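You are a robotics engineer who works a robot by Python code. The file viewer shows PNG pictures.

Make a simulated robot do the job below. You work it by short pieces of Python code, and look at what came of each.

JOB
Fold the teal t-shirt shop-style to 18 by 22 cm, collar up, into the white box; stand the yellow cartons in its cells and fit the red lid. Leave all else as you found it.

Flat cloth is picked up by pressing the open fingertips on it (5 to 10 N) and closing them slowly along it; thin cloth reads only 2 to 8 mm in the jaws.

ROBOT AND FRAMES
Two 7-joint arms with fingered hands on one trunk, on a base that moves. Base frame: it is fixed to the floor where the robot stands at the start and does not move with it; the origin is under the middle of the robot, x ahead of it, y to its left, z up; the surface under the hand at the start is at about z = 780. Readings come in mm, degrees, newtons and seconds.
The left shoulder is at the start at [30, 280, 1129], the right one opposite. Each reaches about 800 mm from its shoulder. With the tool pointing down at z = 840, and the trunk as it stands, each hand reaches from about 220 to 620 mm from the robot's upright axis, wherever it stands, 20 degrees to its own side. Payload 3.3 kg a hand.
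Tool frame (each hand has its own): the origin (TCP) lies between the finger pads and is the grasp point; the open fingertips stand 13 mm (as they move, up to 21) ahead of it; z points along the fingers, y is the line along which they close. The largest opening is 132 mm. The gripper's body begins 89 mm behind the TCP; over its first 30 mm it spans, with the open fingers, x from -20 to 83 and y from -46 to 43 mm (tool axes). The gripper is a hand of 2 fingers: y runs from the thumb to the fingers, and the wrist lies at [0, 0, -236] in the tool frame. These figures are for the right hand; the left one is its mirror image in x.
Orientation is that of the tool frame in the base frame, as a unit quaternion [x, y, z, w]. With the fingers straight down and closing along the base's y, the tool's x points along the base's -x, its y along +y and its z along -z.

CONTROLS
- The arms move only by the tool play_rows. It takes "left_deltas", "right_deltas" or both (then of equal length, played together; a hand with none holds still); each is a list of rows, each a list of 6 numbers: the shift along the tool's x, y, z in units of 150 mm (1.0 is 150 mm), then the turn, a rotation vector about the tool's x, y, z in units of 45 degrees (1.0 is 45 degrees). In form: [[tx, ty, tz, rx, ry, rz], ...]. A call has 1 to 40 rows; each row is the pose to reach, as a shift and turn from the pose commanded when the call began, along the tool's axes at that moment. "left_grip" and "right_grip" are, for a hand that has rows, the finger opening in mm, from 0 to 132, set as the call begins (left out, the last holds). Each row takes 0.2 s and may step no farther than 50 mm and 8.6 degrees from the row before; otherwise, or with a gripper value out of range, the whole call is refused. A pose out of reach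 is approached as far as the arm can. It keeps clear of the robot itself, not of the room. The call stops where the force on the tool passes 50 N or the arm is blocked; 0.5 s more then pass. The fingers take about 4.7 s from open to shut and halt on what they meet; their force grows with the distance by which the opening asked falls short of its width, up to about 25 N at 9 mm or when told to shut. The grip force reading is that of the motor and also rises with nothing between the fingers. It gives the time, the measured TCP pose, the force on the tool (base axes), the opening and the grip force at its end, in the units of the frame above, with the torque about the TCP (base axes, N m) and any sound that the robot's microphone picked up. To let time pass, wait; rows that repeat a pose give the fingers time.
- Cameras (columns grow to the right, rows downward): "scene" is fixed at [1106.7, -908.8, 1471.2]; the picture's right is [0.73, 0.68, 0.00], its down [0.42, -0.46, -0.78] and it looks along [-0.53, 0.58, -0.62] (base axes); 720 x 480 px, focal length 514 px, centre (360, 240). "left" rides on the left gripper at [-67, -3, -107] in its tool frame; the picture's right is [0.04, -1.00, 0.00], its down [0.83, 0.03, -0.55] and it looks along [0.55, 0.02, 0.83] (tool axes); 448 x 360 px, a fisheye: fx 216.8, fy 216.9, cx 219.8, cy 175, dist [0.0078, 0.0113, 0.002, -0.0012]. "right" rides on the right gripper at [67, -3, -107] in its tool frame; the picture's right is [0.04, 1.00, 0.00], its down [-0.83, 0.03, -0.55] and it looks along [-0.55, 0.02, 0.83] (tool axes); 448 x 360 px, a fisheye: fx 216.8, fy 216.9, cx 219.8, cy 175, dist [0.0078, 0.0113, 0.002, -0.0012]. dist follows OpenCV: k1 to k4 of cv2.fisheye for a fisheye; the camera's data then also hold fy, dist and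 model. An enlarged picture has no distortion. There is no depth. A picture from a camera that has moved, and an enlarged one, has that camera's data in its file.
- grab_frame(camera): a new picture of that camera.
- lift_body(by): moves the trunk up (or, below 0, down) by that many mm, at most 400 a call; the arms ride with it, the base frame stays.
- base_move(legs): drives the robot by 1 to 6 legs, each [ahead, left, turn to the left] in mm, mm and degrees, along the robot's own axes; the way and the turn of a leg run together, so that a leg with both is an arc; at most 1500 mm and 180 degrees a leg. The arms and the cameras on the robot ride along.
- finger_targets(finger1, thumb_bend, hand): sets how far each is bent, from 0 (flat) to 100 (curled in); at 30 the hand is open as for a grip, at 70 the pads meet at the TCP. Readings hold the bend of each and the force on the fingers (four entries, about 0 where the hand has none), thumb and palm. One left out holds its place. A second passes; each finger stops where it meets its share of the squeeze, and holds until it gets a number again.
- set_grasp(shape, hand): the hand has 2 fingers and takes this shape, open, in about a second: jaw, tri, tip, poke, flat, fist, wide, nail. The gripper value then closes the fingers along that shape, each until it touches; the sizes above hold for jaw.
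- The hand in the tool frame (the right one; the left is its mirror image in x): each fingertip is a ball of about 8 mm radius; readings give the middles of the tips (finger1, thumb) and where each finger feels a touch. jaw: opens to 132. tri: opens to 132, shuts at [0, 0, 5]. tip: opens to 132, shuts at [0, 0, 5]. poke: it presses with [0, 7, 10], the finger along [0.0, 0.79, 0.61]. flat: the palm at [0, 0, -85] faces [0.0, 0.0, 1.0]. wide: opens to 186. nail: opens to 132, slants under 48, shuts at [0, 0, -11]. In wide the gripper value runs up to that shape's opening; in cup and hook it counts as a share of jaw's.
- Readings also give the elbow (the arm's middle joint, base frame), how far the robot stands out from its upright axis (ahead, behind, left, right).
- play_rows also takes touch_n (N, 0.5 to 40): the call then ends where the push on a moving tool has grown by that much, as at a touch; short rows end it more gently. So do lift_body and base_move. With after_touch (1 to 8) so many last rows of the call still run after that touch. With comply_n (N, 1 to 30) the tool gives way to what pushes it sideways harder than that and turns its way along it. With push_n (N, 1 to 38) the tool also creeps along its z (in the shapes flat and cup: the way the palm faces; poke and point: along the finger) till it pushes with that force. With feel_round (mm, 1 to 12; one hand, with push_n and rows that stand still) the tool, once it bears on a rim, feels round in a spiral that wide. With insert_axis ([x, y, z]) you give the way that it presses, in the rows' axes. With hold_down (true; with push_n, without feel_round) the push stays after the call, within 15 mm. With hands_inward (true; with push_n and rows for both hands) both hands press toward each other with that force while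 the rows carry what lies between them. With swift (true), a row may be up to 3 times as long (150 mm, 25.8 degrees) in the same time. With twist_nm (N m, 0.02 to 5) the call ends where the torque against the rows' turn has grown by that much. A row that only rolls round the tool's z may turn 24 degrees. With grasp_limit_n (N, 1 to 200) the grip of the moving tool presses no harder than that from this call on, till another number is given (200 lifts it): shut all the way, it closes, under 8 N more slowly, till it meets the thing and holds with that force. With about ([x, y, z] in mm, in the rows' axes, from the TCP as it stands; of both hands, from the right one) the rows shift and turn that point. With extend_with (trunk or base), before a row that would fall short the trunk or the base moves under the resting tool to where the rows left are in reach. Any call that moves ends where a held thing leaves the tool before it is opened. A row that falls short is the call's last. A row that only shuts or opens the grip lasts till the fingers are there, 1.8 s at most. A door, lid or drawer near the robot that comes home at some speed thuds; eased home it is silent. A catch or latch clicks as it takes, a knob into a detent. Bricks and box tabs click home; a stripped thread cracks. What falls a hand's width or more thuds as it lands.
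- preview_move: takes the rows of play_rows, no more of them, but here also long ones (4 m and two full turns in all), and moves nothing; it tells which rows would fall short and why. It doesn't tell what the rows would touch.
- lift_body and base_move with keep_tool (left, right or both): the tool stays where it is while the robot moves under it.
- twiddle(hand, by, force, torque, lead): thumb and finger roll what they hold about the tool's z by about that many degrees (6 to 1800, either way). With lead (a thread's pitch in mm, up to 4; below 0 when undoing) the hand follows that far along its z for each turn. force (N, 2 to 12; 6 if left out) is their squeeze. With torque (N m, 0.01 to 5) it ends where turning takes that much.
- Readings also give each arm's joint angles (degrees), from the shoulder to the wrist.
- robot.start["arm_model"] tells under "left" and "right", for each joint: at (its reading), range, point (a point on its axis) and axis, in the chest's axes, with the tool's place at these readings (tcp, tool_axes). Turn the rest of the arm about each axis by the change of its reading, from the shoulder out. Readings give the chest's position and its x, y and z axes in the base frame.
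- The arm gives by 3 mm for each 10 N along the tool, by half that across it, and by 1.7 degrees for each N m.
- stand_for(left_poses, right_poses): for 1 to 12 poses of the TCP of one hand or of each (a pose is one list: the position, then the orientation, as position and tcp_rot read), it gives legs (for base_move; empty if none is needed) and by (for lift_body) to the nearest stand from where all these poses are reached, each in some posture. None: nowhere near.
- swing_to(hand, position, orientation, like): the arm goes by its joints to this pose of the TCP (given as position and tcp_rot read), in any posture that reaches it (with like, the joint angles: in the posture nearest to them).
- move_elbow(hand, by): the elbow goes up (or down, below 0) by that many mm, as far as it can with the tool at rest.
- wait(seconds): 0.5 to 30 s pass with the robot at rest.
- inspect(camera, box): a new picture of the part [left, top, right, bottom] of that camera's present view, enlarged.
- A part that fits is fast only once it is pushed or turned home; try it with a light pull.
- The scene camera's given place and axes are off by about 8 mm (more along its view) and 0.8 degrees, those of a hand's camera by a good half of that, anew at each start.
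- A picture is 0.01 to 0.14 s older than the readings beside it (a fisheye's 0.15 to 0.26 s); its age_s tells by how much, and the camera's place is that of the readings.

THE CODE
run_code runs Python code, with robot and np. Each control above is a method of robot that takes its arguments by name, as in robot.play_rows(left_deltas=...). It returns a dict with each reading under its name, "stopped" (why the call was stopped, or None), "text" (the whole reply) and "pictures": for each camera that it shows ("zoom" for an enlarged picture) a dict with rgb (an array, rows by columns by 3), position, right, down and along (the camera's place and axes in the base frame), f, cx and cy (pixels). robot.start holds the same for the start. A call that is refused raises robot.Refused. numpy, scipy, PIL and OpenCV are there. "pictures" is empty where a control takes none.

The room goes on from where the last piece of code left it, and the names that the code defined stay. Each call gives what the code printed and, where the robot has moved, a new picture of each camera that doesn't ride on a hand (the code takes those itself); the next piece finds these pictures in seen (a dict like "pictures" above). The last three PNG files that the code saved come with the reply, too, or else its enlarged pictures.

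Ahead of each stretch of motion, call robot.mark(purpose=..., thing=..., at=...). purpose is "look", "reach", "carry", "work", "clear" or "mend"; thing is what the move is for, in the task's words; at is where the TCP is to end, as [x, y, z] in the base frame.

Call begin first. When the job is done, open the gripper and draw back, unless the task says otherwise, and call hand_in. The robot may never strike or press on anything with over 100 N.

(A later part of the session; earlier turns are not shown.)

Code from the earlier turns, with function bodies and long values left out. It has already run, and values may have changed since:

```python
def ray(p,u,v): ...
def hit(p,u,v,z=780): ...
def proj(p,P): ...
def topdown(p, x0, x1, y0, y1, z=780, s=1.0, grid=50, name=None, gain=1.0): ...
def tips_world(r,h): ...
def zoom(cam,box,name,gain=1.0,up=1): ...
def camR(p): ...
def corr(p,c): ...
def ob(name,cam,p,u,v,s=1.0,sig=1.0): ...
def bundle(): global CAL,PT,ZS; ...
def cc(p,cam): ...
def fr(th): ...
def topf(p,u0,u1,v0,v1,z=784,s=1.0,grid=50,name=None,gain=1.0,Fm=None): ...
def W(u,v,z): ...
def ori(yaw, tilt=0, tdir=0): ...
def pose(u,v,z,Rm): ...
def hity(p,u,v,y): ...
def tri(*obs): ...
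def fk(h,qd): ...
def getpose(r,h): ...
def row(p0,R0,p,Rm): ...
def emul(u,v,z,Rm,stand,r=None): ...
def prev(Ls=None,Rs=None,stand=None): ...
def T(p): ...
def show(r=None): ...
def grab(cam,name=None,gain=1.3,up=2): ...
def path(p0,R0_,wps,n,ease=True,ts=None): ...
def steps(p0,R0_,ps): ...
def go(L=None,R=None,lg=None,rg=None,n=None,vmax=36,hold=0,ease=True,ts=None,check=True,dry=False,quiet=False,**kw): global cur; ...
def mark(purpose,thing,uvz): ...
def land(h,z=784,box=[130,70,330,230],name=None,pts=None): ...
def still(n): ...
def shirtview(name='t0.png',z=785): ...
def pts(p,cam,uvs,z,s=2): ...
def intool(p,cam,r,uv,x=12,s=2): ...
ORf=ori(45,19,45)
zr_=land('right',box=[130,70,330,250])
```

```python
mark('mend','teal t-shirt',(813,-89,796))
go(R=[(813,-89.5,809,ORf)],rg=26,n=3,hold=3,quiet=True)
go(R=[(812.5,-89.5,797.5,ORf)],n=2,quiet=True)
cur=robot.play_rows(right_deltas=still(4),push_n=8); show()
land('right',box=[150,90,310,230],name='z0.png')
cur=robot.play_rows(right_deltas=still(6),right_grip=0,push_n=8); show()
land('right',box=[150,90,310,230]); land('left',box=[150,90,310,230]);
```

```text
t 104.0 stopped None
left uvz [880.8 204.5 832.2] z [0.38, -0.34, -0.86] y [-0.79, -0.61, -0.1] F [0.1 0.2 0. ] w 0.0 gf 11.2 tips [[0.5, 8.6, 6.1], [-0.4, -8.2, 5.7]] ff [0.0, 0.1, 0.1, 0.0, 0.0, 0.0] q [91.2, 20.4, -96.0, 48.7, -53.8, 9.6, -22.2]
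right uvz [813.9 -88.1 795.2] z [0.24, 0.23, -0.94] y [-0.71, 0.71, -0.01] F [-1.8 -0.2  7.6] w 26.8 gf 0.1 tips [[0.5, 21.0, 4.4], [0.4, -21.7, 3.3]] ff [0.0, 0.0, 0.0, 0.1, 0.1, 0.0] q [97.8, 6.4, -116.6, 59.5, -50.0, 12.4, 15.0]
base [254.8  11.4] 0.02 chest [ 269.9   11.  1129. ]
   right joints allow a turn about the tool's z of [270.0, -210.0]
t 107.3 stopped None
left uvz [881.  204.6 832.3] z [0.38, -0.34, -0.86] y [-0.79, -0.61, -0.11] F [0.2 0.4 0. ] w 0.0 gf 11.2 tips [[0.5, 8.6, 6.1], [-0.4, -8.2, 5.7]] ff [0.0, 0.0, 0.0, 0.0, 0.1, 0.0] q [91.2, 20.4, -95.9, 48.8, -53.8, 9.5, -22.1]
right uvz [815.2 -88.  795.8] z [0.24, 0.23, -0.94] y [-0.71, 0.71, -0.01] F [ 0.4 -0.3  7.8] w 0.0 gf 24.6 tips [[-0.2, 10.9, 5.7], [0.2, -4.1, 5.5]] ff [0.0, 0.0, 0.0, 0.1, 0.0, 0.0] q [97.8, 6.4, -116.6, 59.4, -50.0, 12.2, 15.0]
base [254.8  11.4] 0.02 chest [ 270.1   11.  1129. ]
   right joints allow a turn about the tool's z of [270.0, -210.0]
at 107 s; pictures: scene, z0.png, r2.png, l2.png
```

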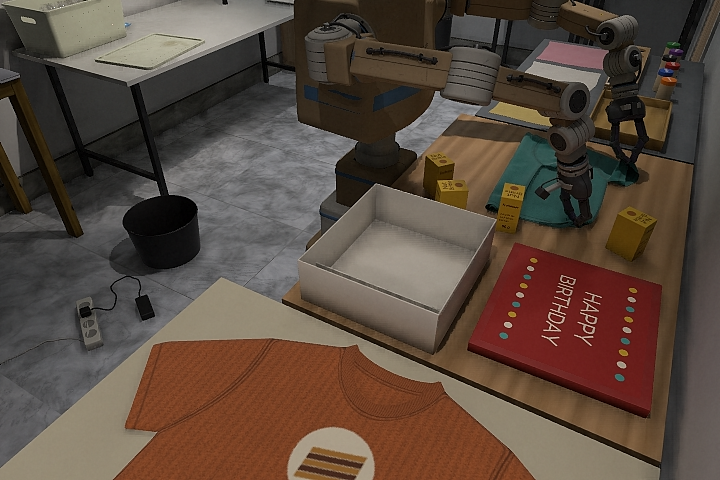

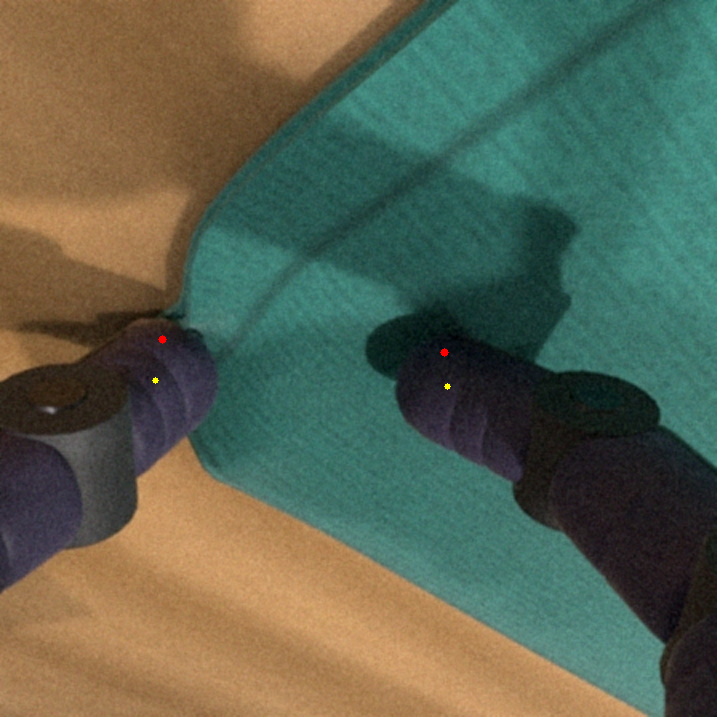

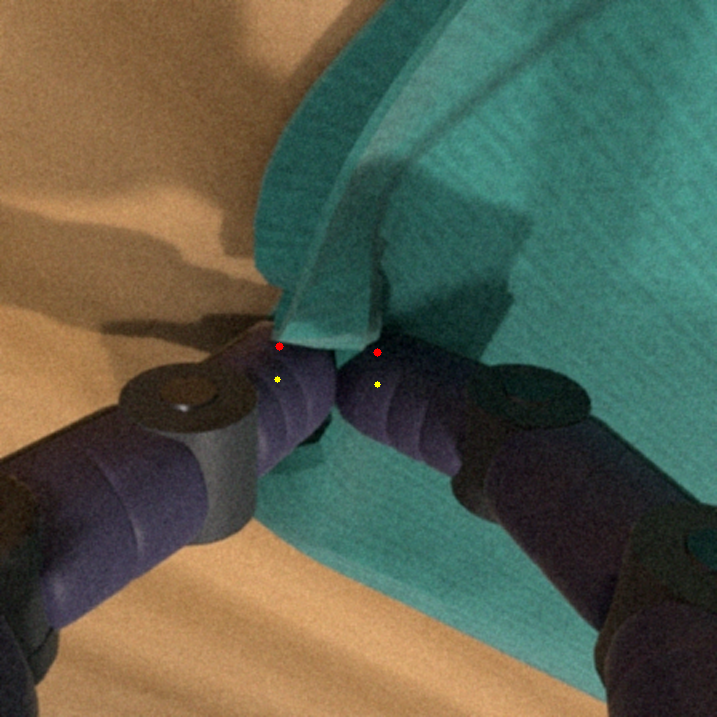

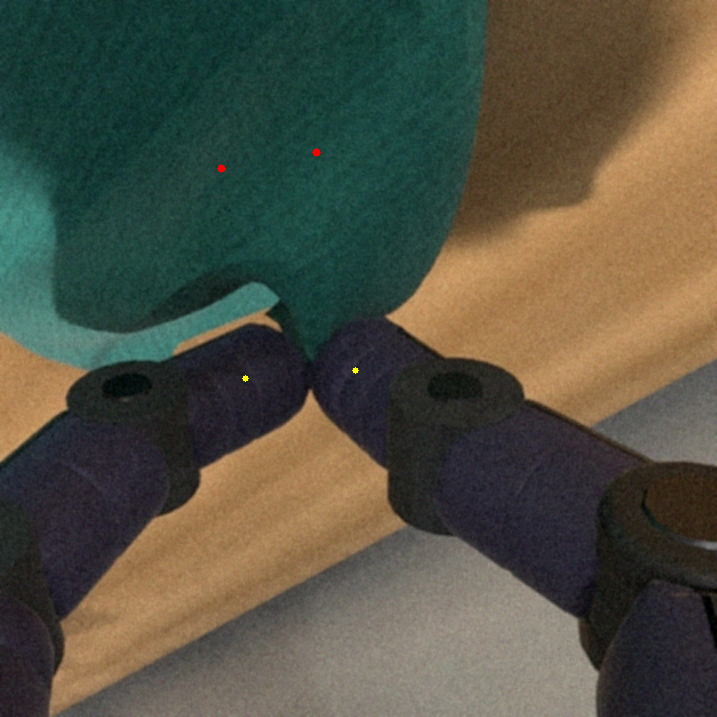

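```python
mark('work','teal t-shirt',(835,205,880))
go(L=[(838,205,878,ori(110,26,-30))],R=[(808,-94,818,ori(62,16,35))],n=6)
land('right',box=[130,70,330,250]); zz=zoom('scene',[520,125,675,240],'z0.png',2.0,1.5); shirtview(z=788);
```

```text
rows 6
t 109.4 stopped None
left uvz [837.8 205.4 878.3] z [0.38, -0.22, -0.9] y [-0.88, -0.37, -0.28] F [0.3 0.  0.3] w 0.0 gf 11.5 tips [[0.5, 8.6, 6.1], [-0.4, -8.2, 5.7]] ff [0.1, 0.1, 0.1, 0.0, 0.0, 0.0] q [99.8, 26.0, -96.9, 71.8, -63.2, -0.1, -23.1]
right uvz [806.8 -94.3 813.2] z [0.22, 0.16, -0.96] y [-0.87, 0.49, -0.12] F [0.  0.5 0.1] w 0.0 gf 24.8 tips [[-0.2, 10.9, 5.7], [0.2, -4.1, 5.5]] ff [0.0, 0.0, 0.1, 0.0, 0.0, 0.0] q [102.8, 3.9, -121.2, 61.4, -52.0, 15.9, 3.2]
base [254.8  11.4] 0.02 chest [ 270.8   11.1 1128.9]
   left joints allow a turn about the tool's z of [170.0, -210.0]
   right joints allow a turn about the tool's z of [210.0, -190.0]
at 109 s; pictures: scene, r2.png, z0.png, t0.png
```

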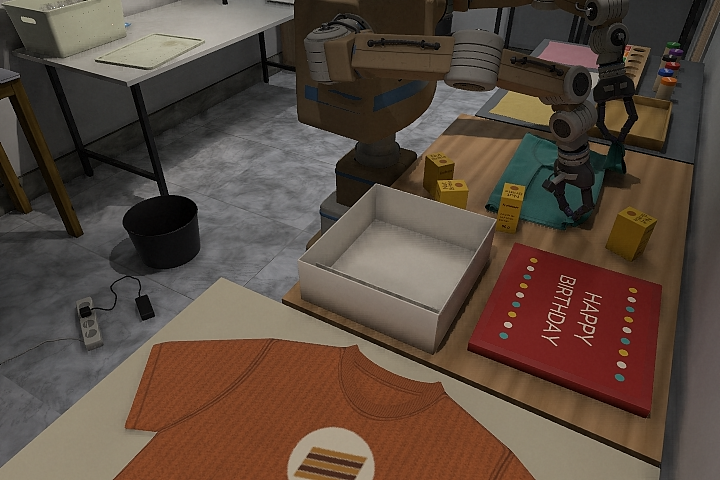

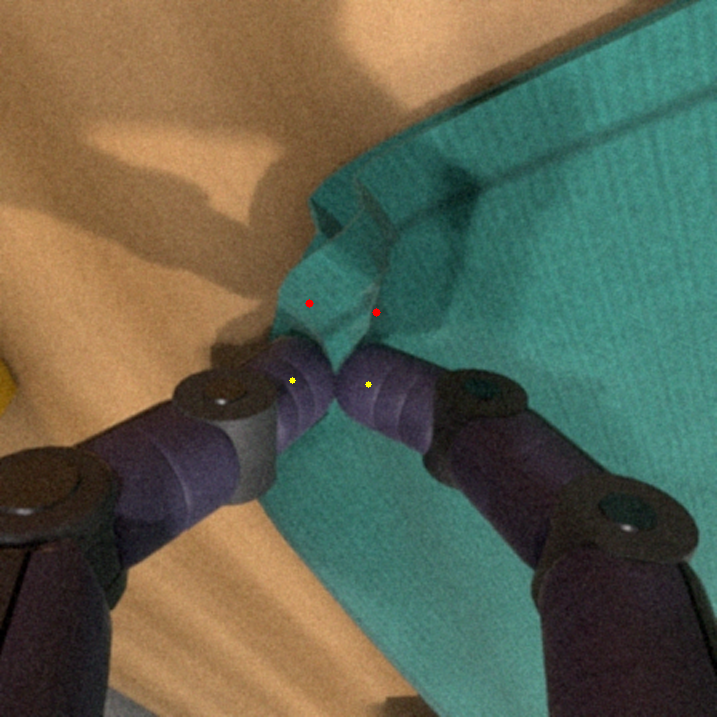

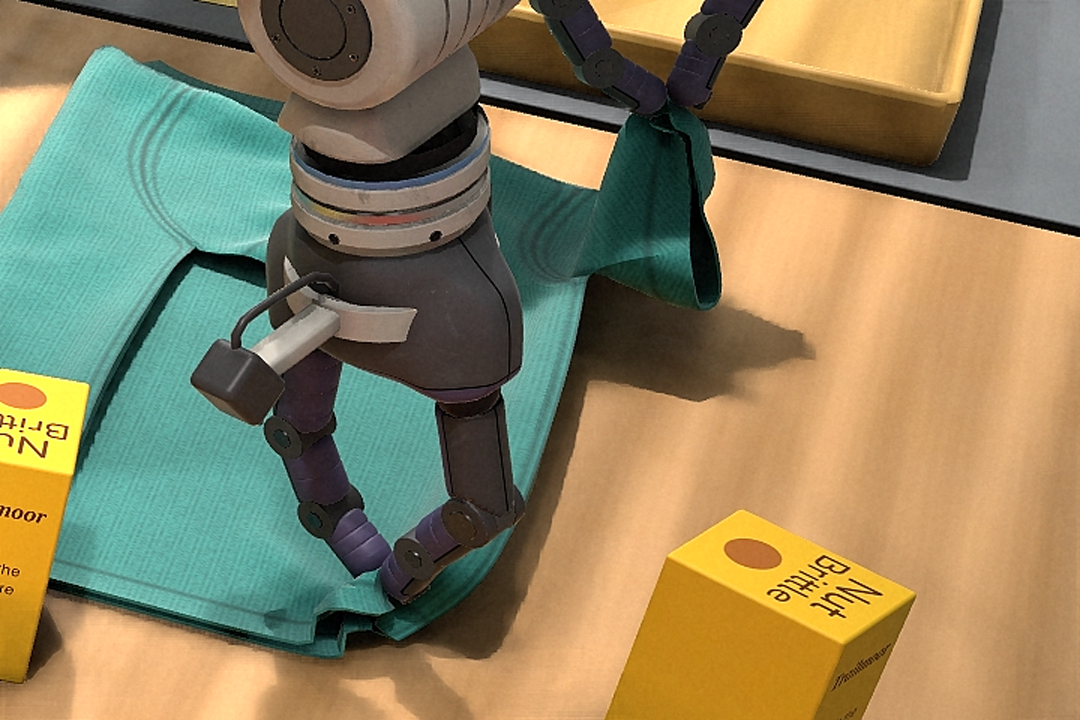

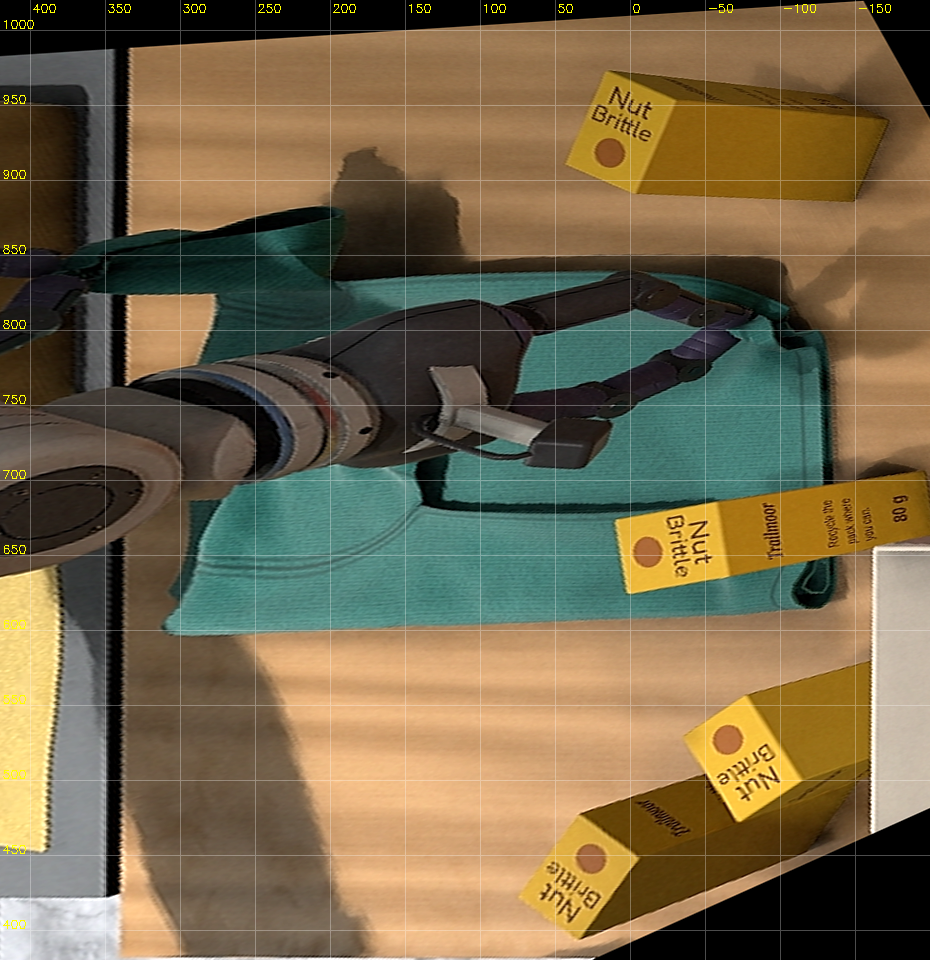

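```python
mark('work','teal t-shirt',(782,204,914))
go(L=[(808,204,904,ori(98,22,-15)),(782,203,914,ori(90,20,0))],R=[(799,-97,825,ori(78,14,20)),(790,-99,830,ori(90,14,0))],n=7,ts=[0,0.55,1])
R2=grab('right','r1.png',1.6); L2=grab('left','l1.png',1.6); zz=zoom('scene',[500,110,665,240],'z0.png',2.0,1.5)
```

```text
rows 7
t 111.6 stopped None
left uvz [782.3 202.3 914.2] z [0.34, -0.0, -0.94] y [-0.94, -0.0, -0.34] F [ 0.1  0.1 -0.1] w 0.0 gf 11.1 tips [[0.5, 8.6, 6.1], [-0.4, -8.2, 5.7]] ff [0.0, 0.1, 0.0, 0.1, 0.0, 0.0] q [114.2, 19.0, -108.3, 85.3, -72.2, 2.9, -23.6]
right uvz [790.4 -98.4 830.2] z [0.24, 0.0, -0.97] y [-0.97, -0.0, -0.24] F [-0.2  0.7  0.1] w 0.0 gf 25.0 tips [[-0.2, 10.9, 5.7], [0.2, -4.1, 5.5]] ff [0.0, 0.0, 0.1, 0.0, 0.1, 0.0] q [108.9, -2.3, -126.5, 66.1, -56.4, 15.6, -17.4]
base [254.8  11.4] 0.02 chest [ 270.5   10.9 1128.7]
   left joints allow a turn about the tool's z of [160.0, -200.0]
   right joints allow a turn about the tool's z of [210.0, -170.0]
at 114 s; pictures: scene, r1.png, l1.png, z0.png
```

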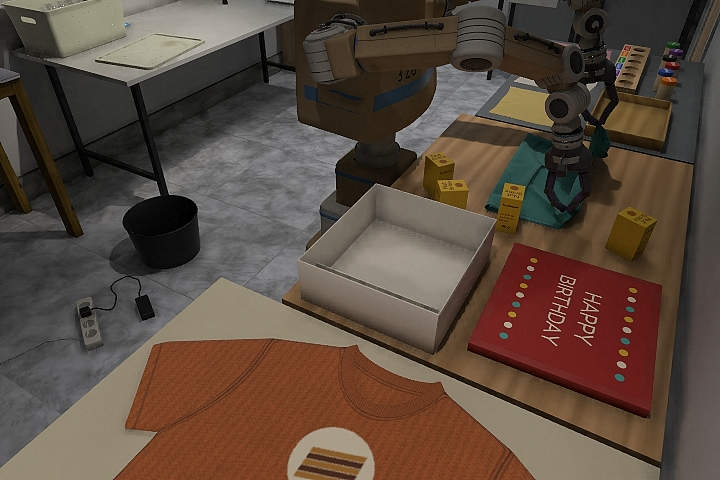

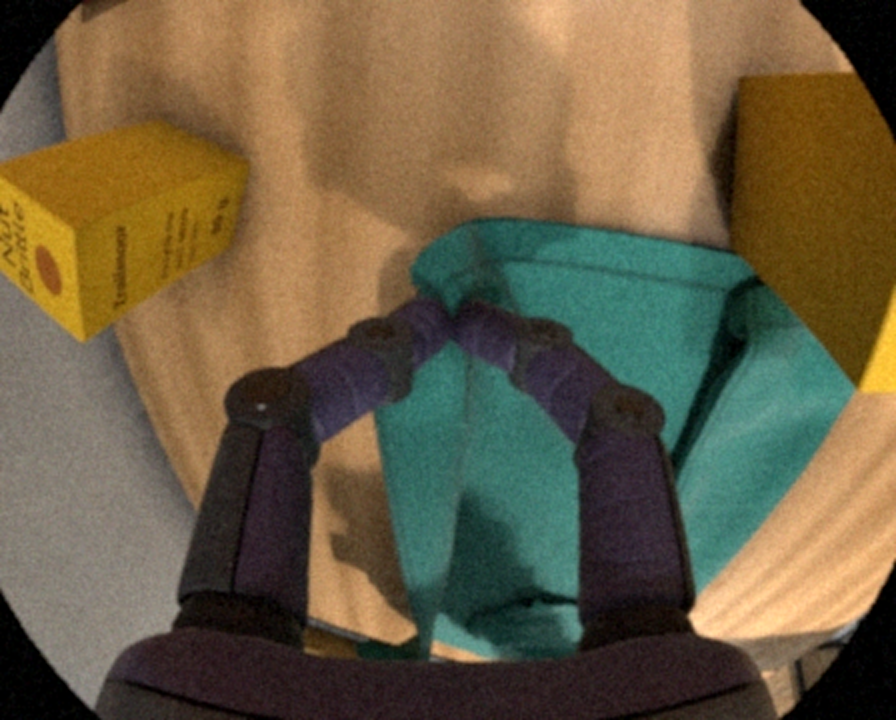

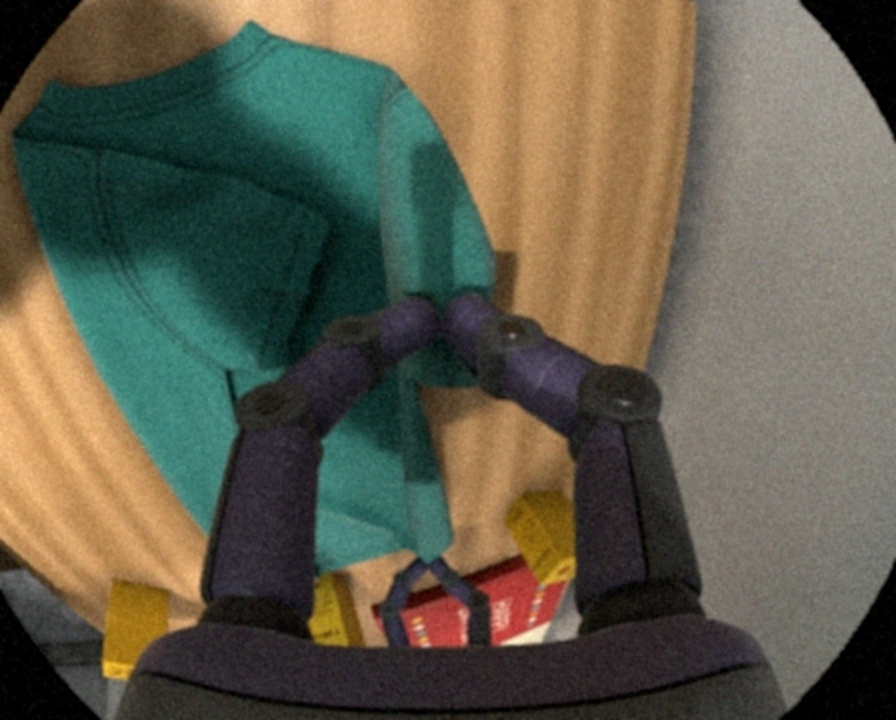

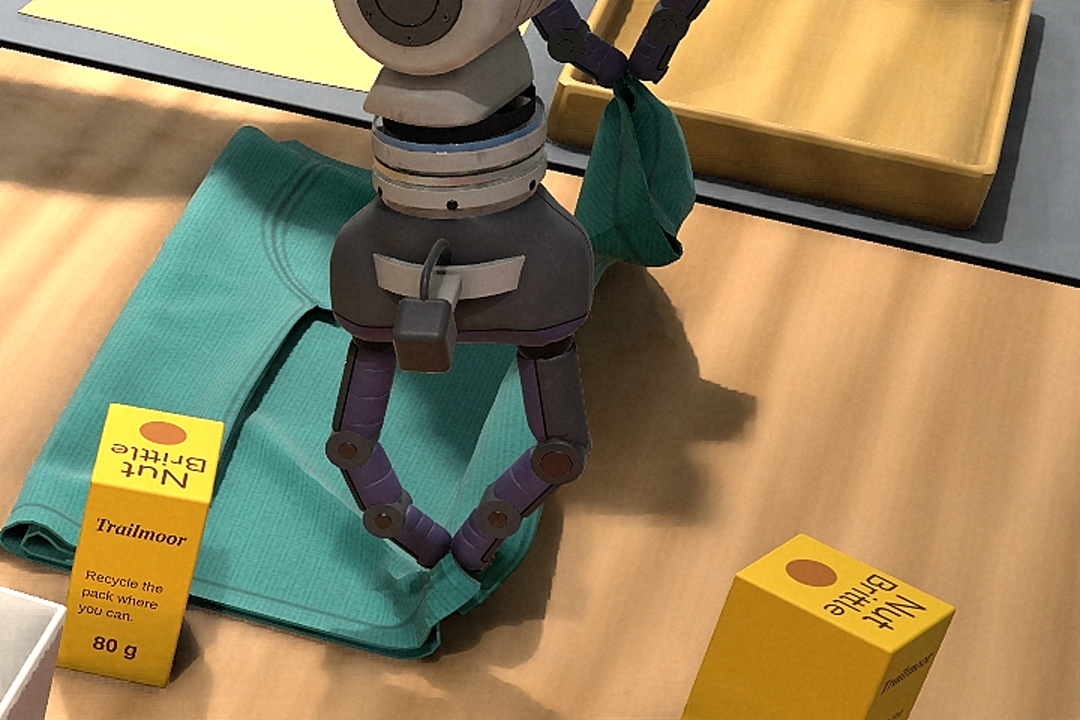

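```python
pts(L2,'left',[(250,22),(48,80),(12,132),(388,68),(382,180),(400,400),(402,470),(408,545),(110,380),(205,530)],787)
pts(R2,'right',[(470,220),(470,400),(450,560),(855,385),(705,590)],787)
pts(zz,'scene',[(437,650),(0,540),(243,126),(100,350)],787,1.5)
zz1=zoom('right',[180,90,300,220],'z1.png',1.8,2)
zz2=zoom('left',[150,0,290,160],'z2.png',1.8,2)
```

```text
(250, 22) [738.6 317.2 787. ]
(48, 80) [631.8 317.1 787. ]
(12, 132) [604.2 298.9 787. ]
(388, 68) [804.6 284.7 787. ]
(382, 180) [796.5 224.5 787. ]
(400, 400) [792.2  73.3 787. ]
(402, 470) [785.7   0.3 787. ]
(408, 545) [ 778.6 -115.6  787. ]
(110, 380) [608.3 143.2 787. ]
(205, 530) [609.9 -15.  787. ]
(470, 220) [ 791.1 -121.2  787. ]
(470, 400) [784.7 -40.8 787. ]
(450, 560) [785.  103.4 787. ]
(855, 385) [608.2 -84.8 787. ]
(705, 590) [602.3  95.4 787. ]
(437, 650) [ 794.6 -116.8  787. ]
(0, 540) [ 616.2 -127.6  787. ]
(243, 126) [602.7 310.5 787. ]
(100, 350) [606.   46.6 787. ]
at 120 s; pictures: z1.png, z2.png
```

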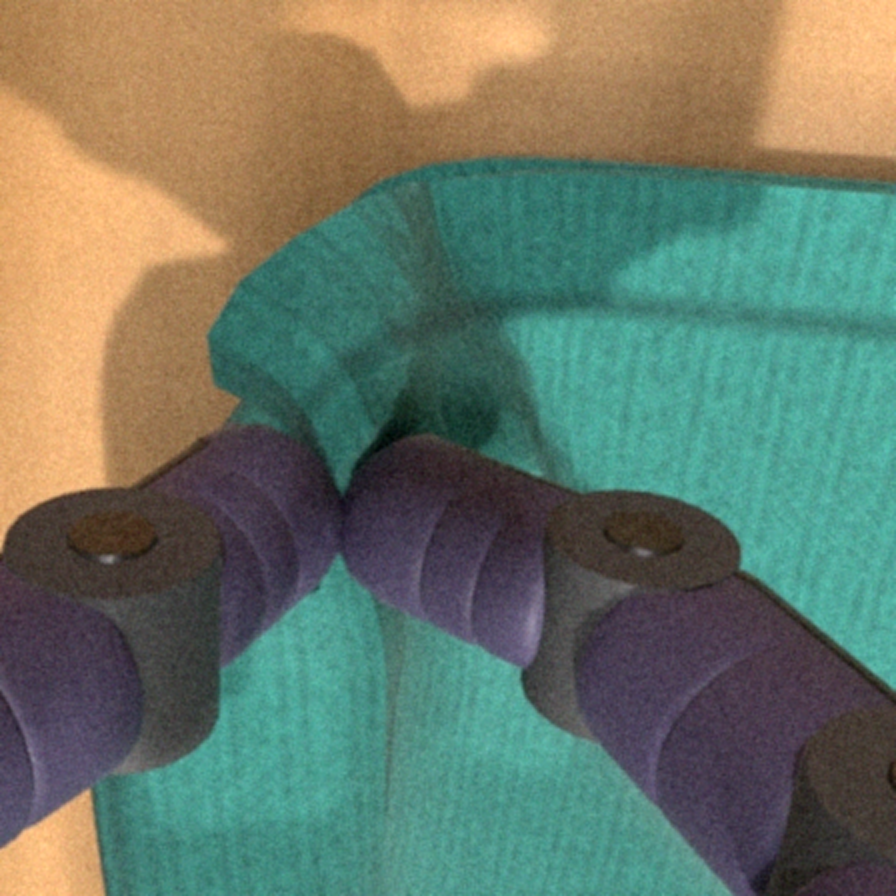

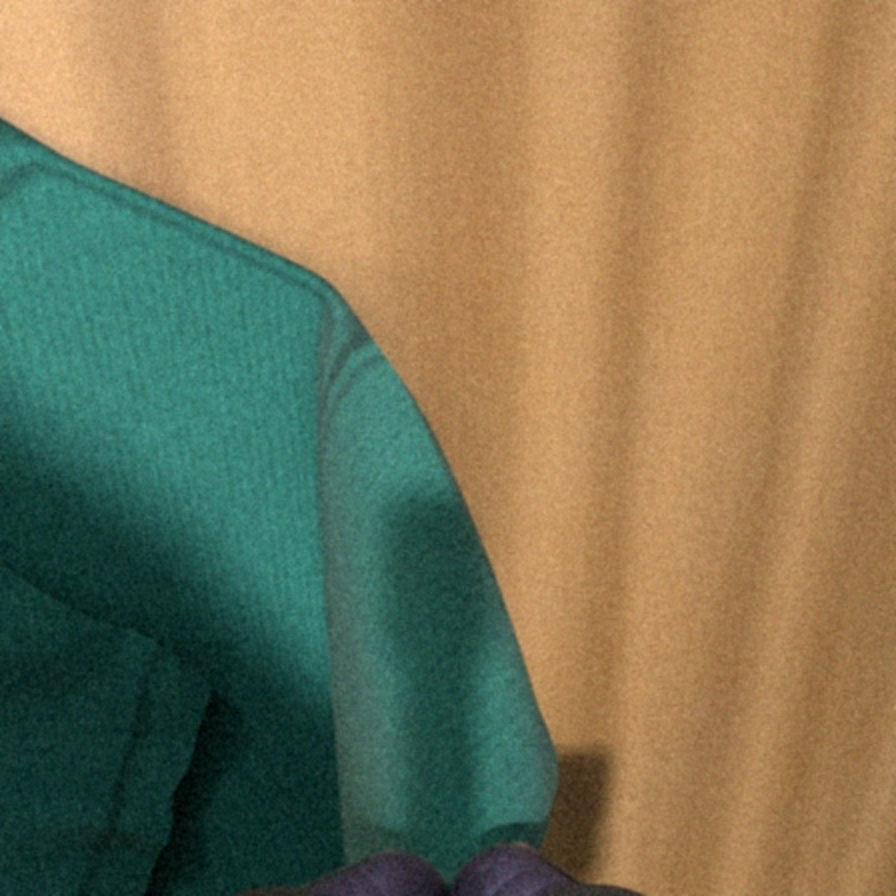

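```python
mark('work','teal t-shirt',(742,203,934))
go(L=[(768,203,936,ori(90,21,0)),(742,203,934,ori(90,23,0))],R=[(782,-100,833,ori(90,15,0)),(774,-101,831,ori(90,17,0))],n=5,ts=[0,0.55,1])
R2=grab('right','r1.png',1.6); L2=grab('left','l1.png',1.6); zz=zoom('scene',[500,110,665,240],'z0.png',2.0,1.5)
```

```text
rows 5
t 121.9 stopped None
left uvz [741.5 203.4 933.8] z [0.39, 0.0, -0.92] y [-0.92, 0.0, -0.39] F [0.  0.1 0.2] w 0.0 gf 11.4 tips [[0.5, 8.6, 6.1], [-0.4, -8.2, 5.7]] ff [0.1, 0.0, 0.0, 0.0, 0.1, 0.0] q [122.1, 22.8, -111.8, 104.1, -69.9, 0.7, -9.8]
right uvz [ 774.  -101.3  831.5] z [0.29, -0.0, -0.96] y [-0.96, -0.0, -0.29] F [-0.2  0.6  0.1] w 0.0 gf 25.8 tips [[-0.2, 10.9, 5.7], [0.2, -4.1, 5.5]] ff [0.0, 0.0, 0.0, 0.1, 0.0, 0.0] q [110.4, 1.3, -124.3, 77.4, -56.6, 7.4, -11.8]
base [254.9  11.4] 0.02 chest [ 270.    11.1 1129.3]
   left joints allow a turn about the tool's z of [170.0, -180.0]
   right joints allow a turn about the tool's z of [200.0, -170.0]
at 125 s; pictures: scene, r1.png, l1.png, z0.png
```

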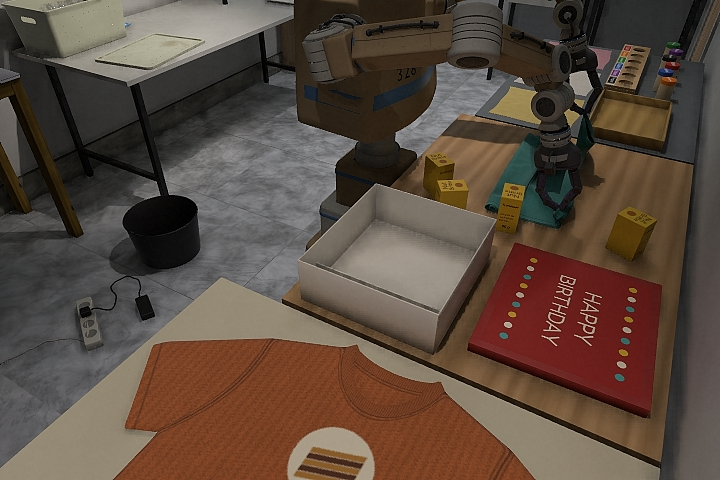

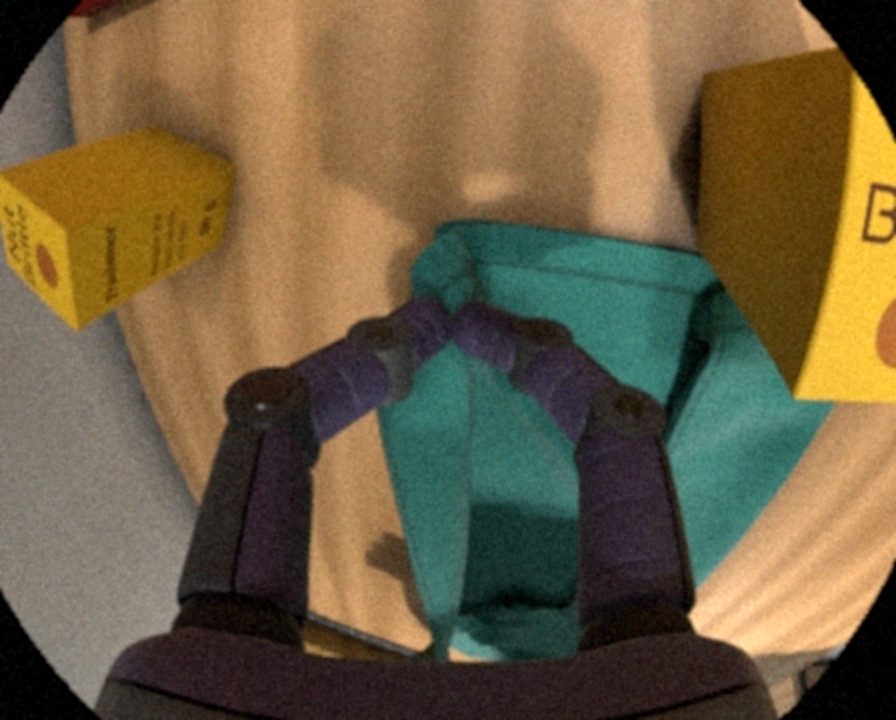

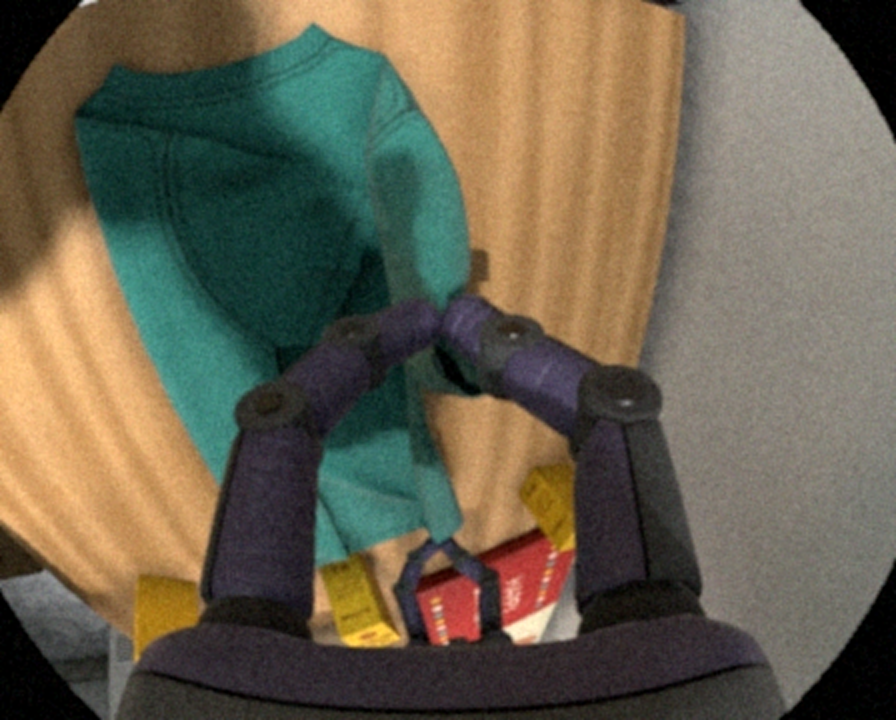

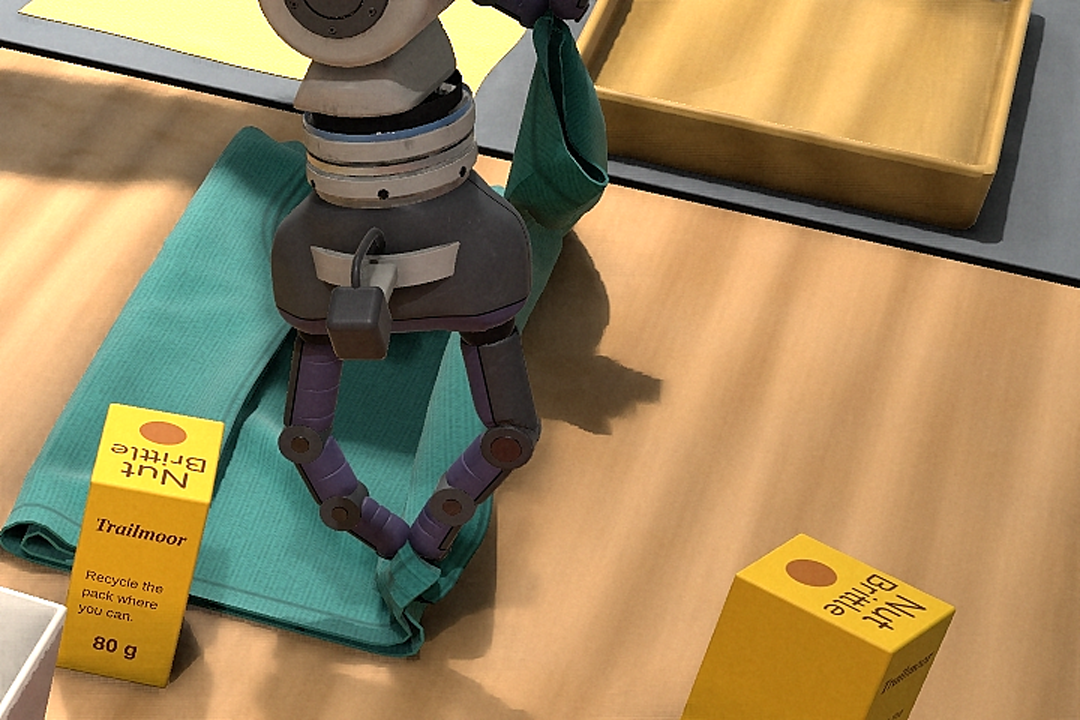

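```python
pts(L2,'left',[(313,24),(75,120),(385,55),(368,160),(390,290),(410,420),(425,530)],787)
pts(R2,'right',[(440,228),(468,400),(465,560)],787)
pts(zz,'scene',[(420,653),(0,540)],785,1.5)
mark('work','teal t-shirt',(645,203,824))
go(L=[(685,203,895,ori(90,33,0)),(645,203,826,ori(90,45,0))],R=[(760,-101,822,ori(90,21,0)),(751,-101,808,ori(90,24,0))],n=9,ts=[0,0.48,1])
R2=grab('right','r1.png',1.6); L2=grab('left','l1.png',1.6); zz=zoom('scene',[470,110,635,240],'z0.png',2.0,1.5)
```

```text
(313, 24) [738.7 316.7 787. ]
(75, 120) [605.2 294.7 787. ]
(385, 55) [776.9 295.5 787. ]
(368, 160) [761.9 235.2 787. ]
(390, 290) [767.  149.8 787. ]
(410, 420) [770.2  34.6 787. ]
(425, 530) [ 770.6 -127.2  787. ]
(440, 228) [ 787.8 -119.   787. ]
(468, 400) [771.4 -42.7 787. ]
(465, 560) [760.9  96.  787. ]
(420, 653) [ 788.9 -119.2  785. ]
(0, 540) [ 615.5 -124.7  785. ]
rows 9
t 128.4 stopped None
left uvz [646.  203.1 825.7] z [0.71, 0.0, -0.71] y [-0.71, 0.0, -0.71] F [0.4 0.2 0.2] w 0.0 gf 11.3 tips [[0.5, 8.6, 6.1], [-0.4, -8.2, 5.7]] ff [0.0, 0.0, 0.0, 0.1, 0.1, 0.0] q [112.5, -12.1, -142.5, 139.5, -79.9, -50.9, 68.7]
right uvz [ 750.9 -101.1  808.2] z [0.4, -0.0, -0.92] y [-0.92, 0.0, -0.4] F [-0.5  0.6  0.1] w 0.0 gf 25.0 tips [[-0.2, 10.9, 5.7], [-0.4, -5.1, 5.2]] ff [0.0, 0.0, 0.0, 0.0, 0.1, 0.2] q [108.8, 3.6, -124.2, 91.6, -55.6, -8.9, -2.0]
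base [254.8  11.4] 0.02 chest [ 269.6   10.3 1128.4]
   left joints allow a turn about the tool's z of [240.0, -100.0]
   right joints allow a turn about the tool's z of [190.0, -180.0]
at 129 s; pictures: scene, r1.png, l1.png, z0.png
```

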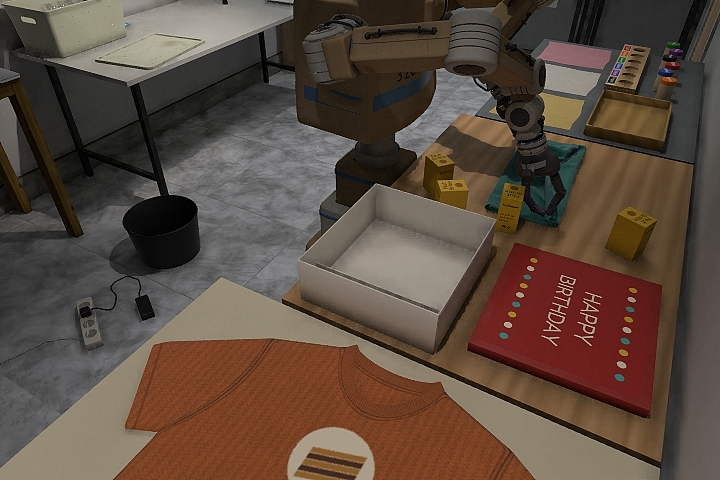

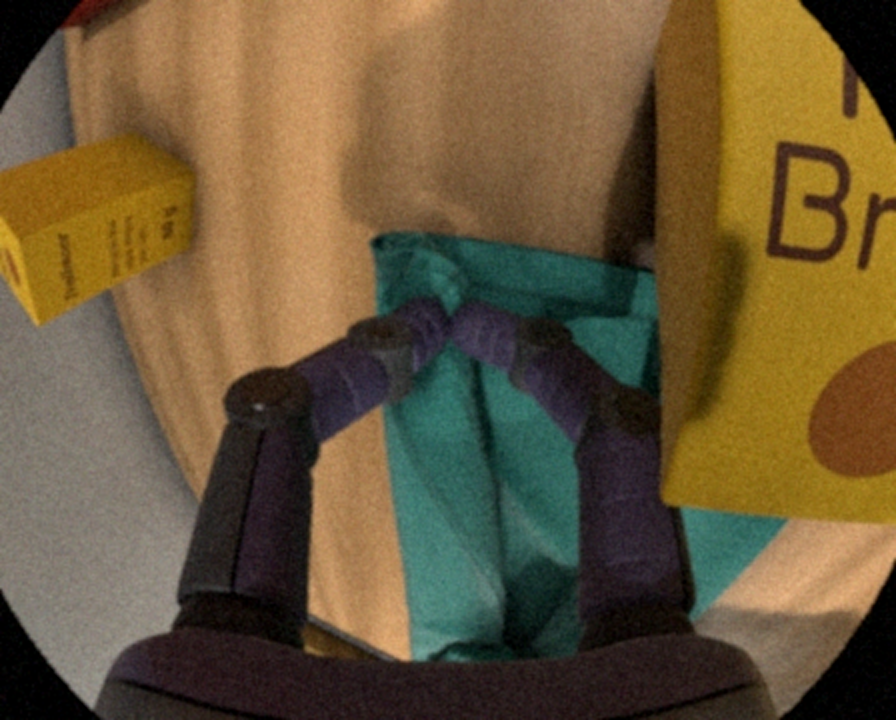

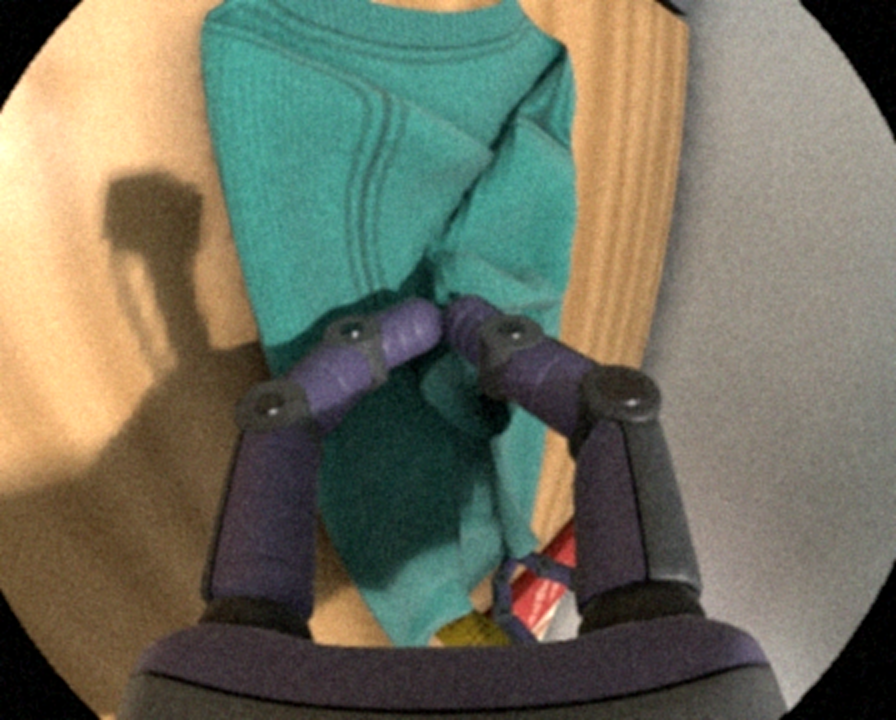

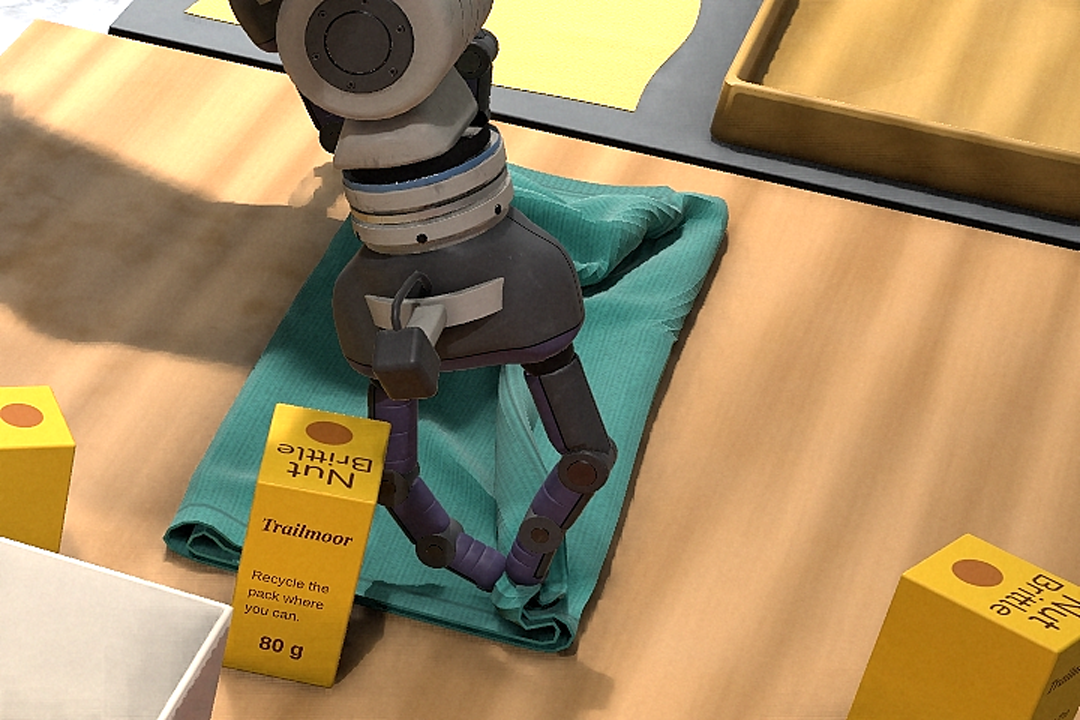

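```python
def stripview(name='t0.png',z=788):
    zsh=zoom('scene',[470,120,620,240],None)
    topf(cc(zsh,'scene'),560,840,-180,360,z=z,s=2.2,grid=20,name=name,gain=1.8); return zsh
stripview()
zz1=zoom('right',[160,100,300,240],'z1.png',1.8,2)
zz2=zoom('left',[180,10,320,230],'z2.png',1.8,2)
```

```text
at 129 s; pictures: t0.png, z1.png, z2.png
```

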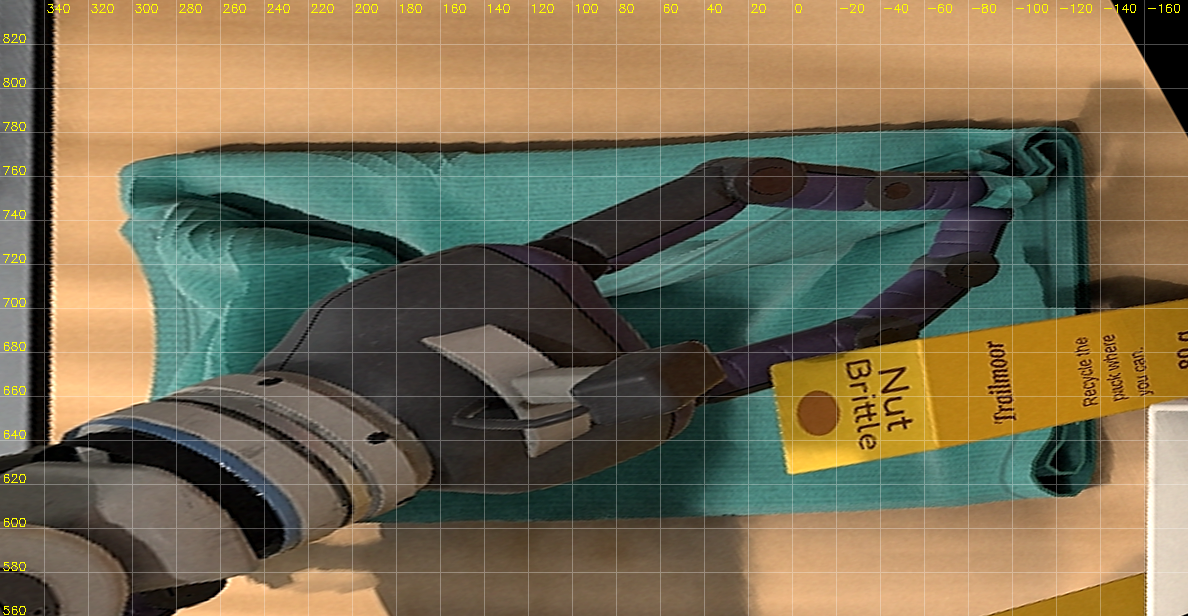

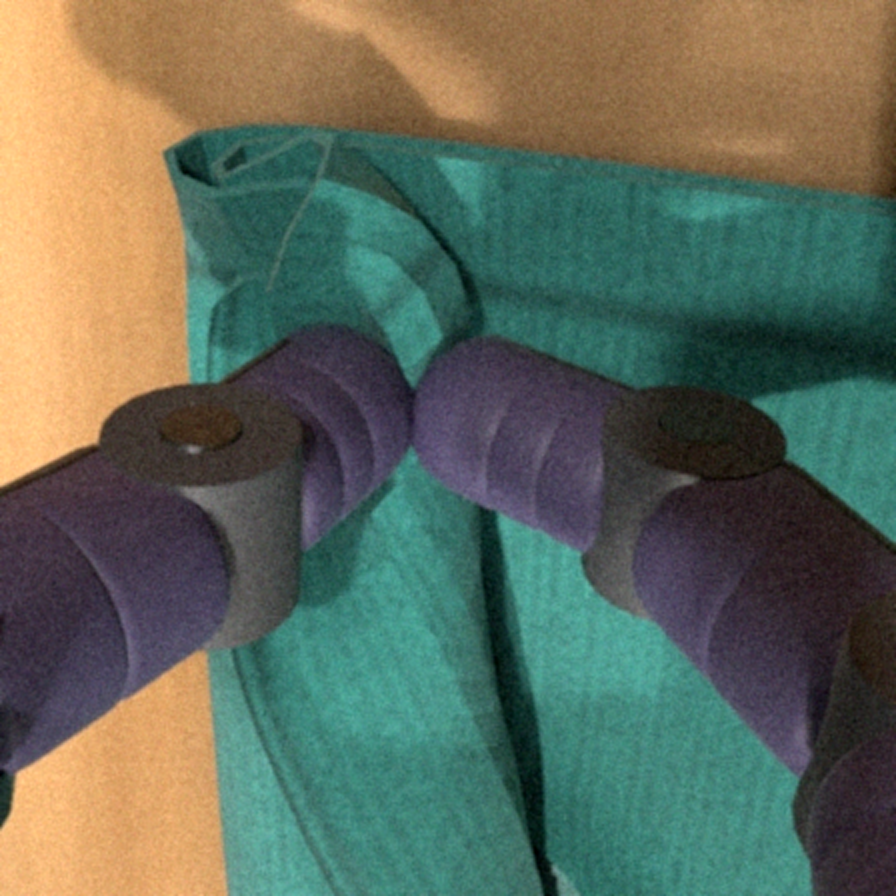

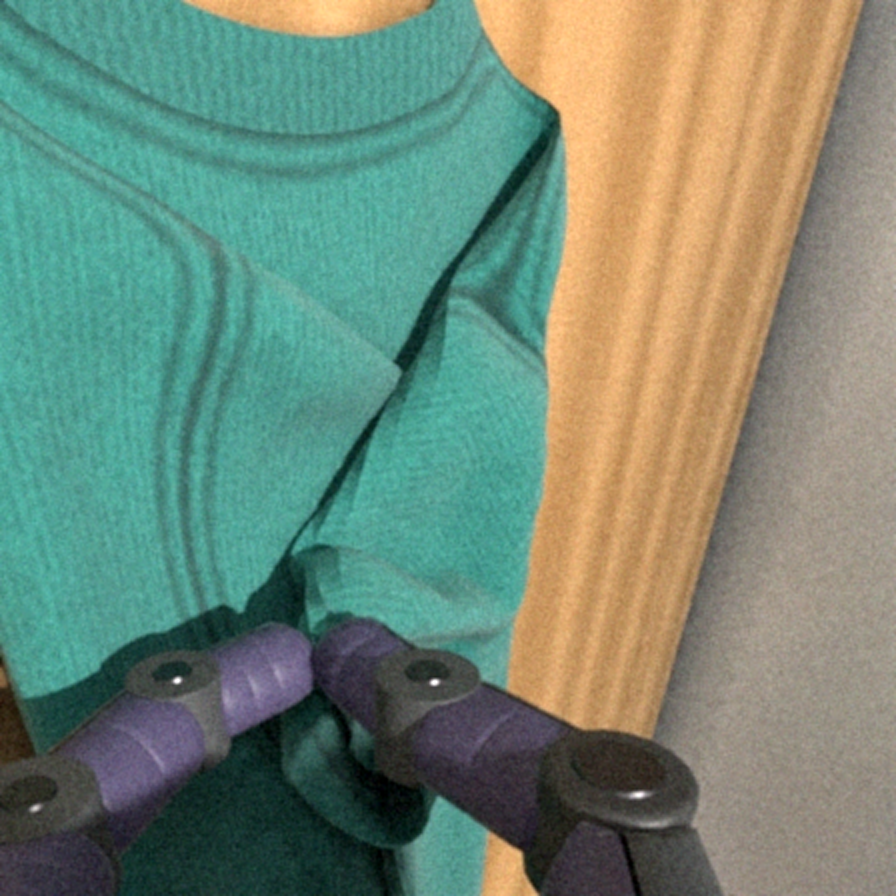

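```python
mark('mend','teal t-shirt',(806,203,910))
go(L=[(700,203,897,ori(90,32,0)),(765,203,922,ori(90,22,0)),(806,203,912,ori(90,18,0))],
   R=[(770,-101,824,ori(90,19,0)),(792,-100,827,ori(90,14,0)),(805,-99,821,ori(90,14,0))],n=10,ts=[0,0.42,0.76,1])
R2=grab('right','r1.png',1.6); L2=grab('left','l1.png',1.6); zz=zoom('scene',[500,110,665,240],'z0.png',2.0,1.5)
```

```text
rows 10
t 131.7 stopped None
left uvz [805.7 203.2 911.5] z [0.31, -0.0, -0.95] y [-0.95, -0.0, -0.31] F [-0.3 -0.2 -0.1] w 0.0 gf 11.4 tips [[0.5, 8.6, 6.1], [-0.4, -8.2, 5.7]] ff [0.0, 0.0, 0.1, 0.0, 0.1, 0.1] q [121.4, 11.8, -127.6, 78.6, -56.4, 16.4, -21.6]
right uvz [804.8 -98.6 820.6] z [0.24, -0.0, -0.97] y [-0.97, -0.0, -0.24] F [-0.4  0.5 -0.2] w 0.0 gf 24.9 tips [[-0.2, 10.9, 5.7], [-0.7, -3.4, 5.2]] ff [0.1, 0.1, 0.0, 0.1, 0.0, 0.0] q [106.1, -4.7, -128.0, 58.6, -56.1, 17.7, -20.8]
base [254.9  11.4] 0.02 chest [ 270.7   10.8 1128.6]
   left joints allow a turn about the tool's z of [160.0, -210.0]
   right joints allow a turn about the tool's z of [230.0, -160.0]
at 134 s; pictures: scene, r1.png, l1.png, z0.png
```

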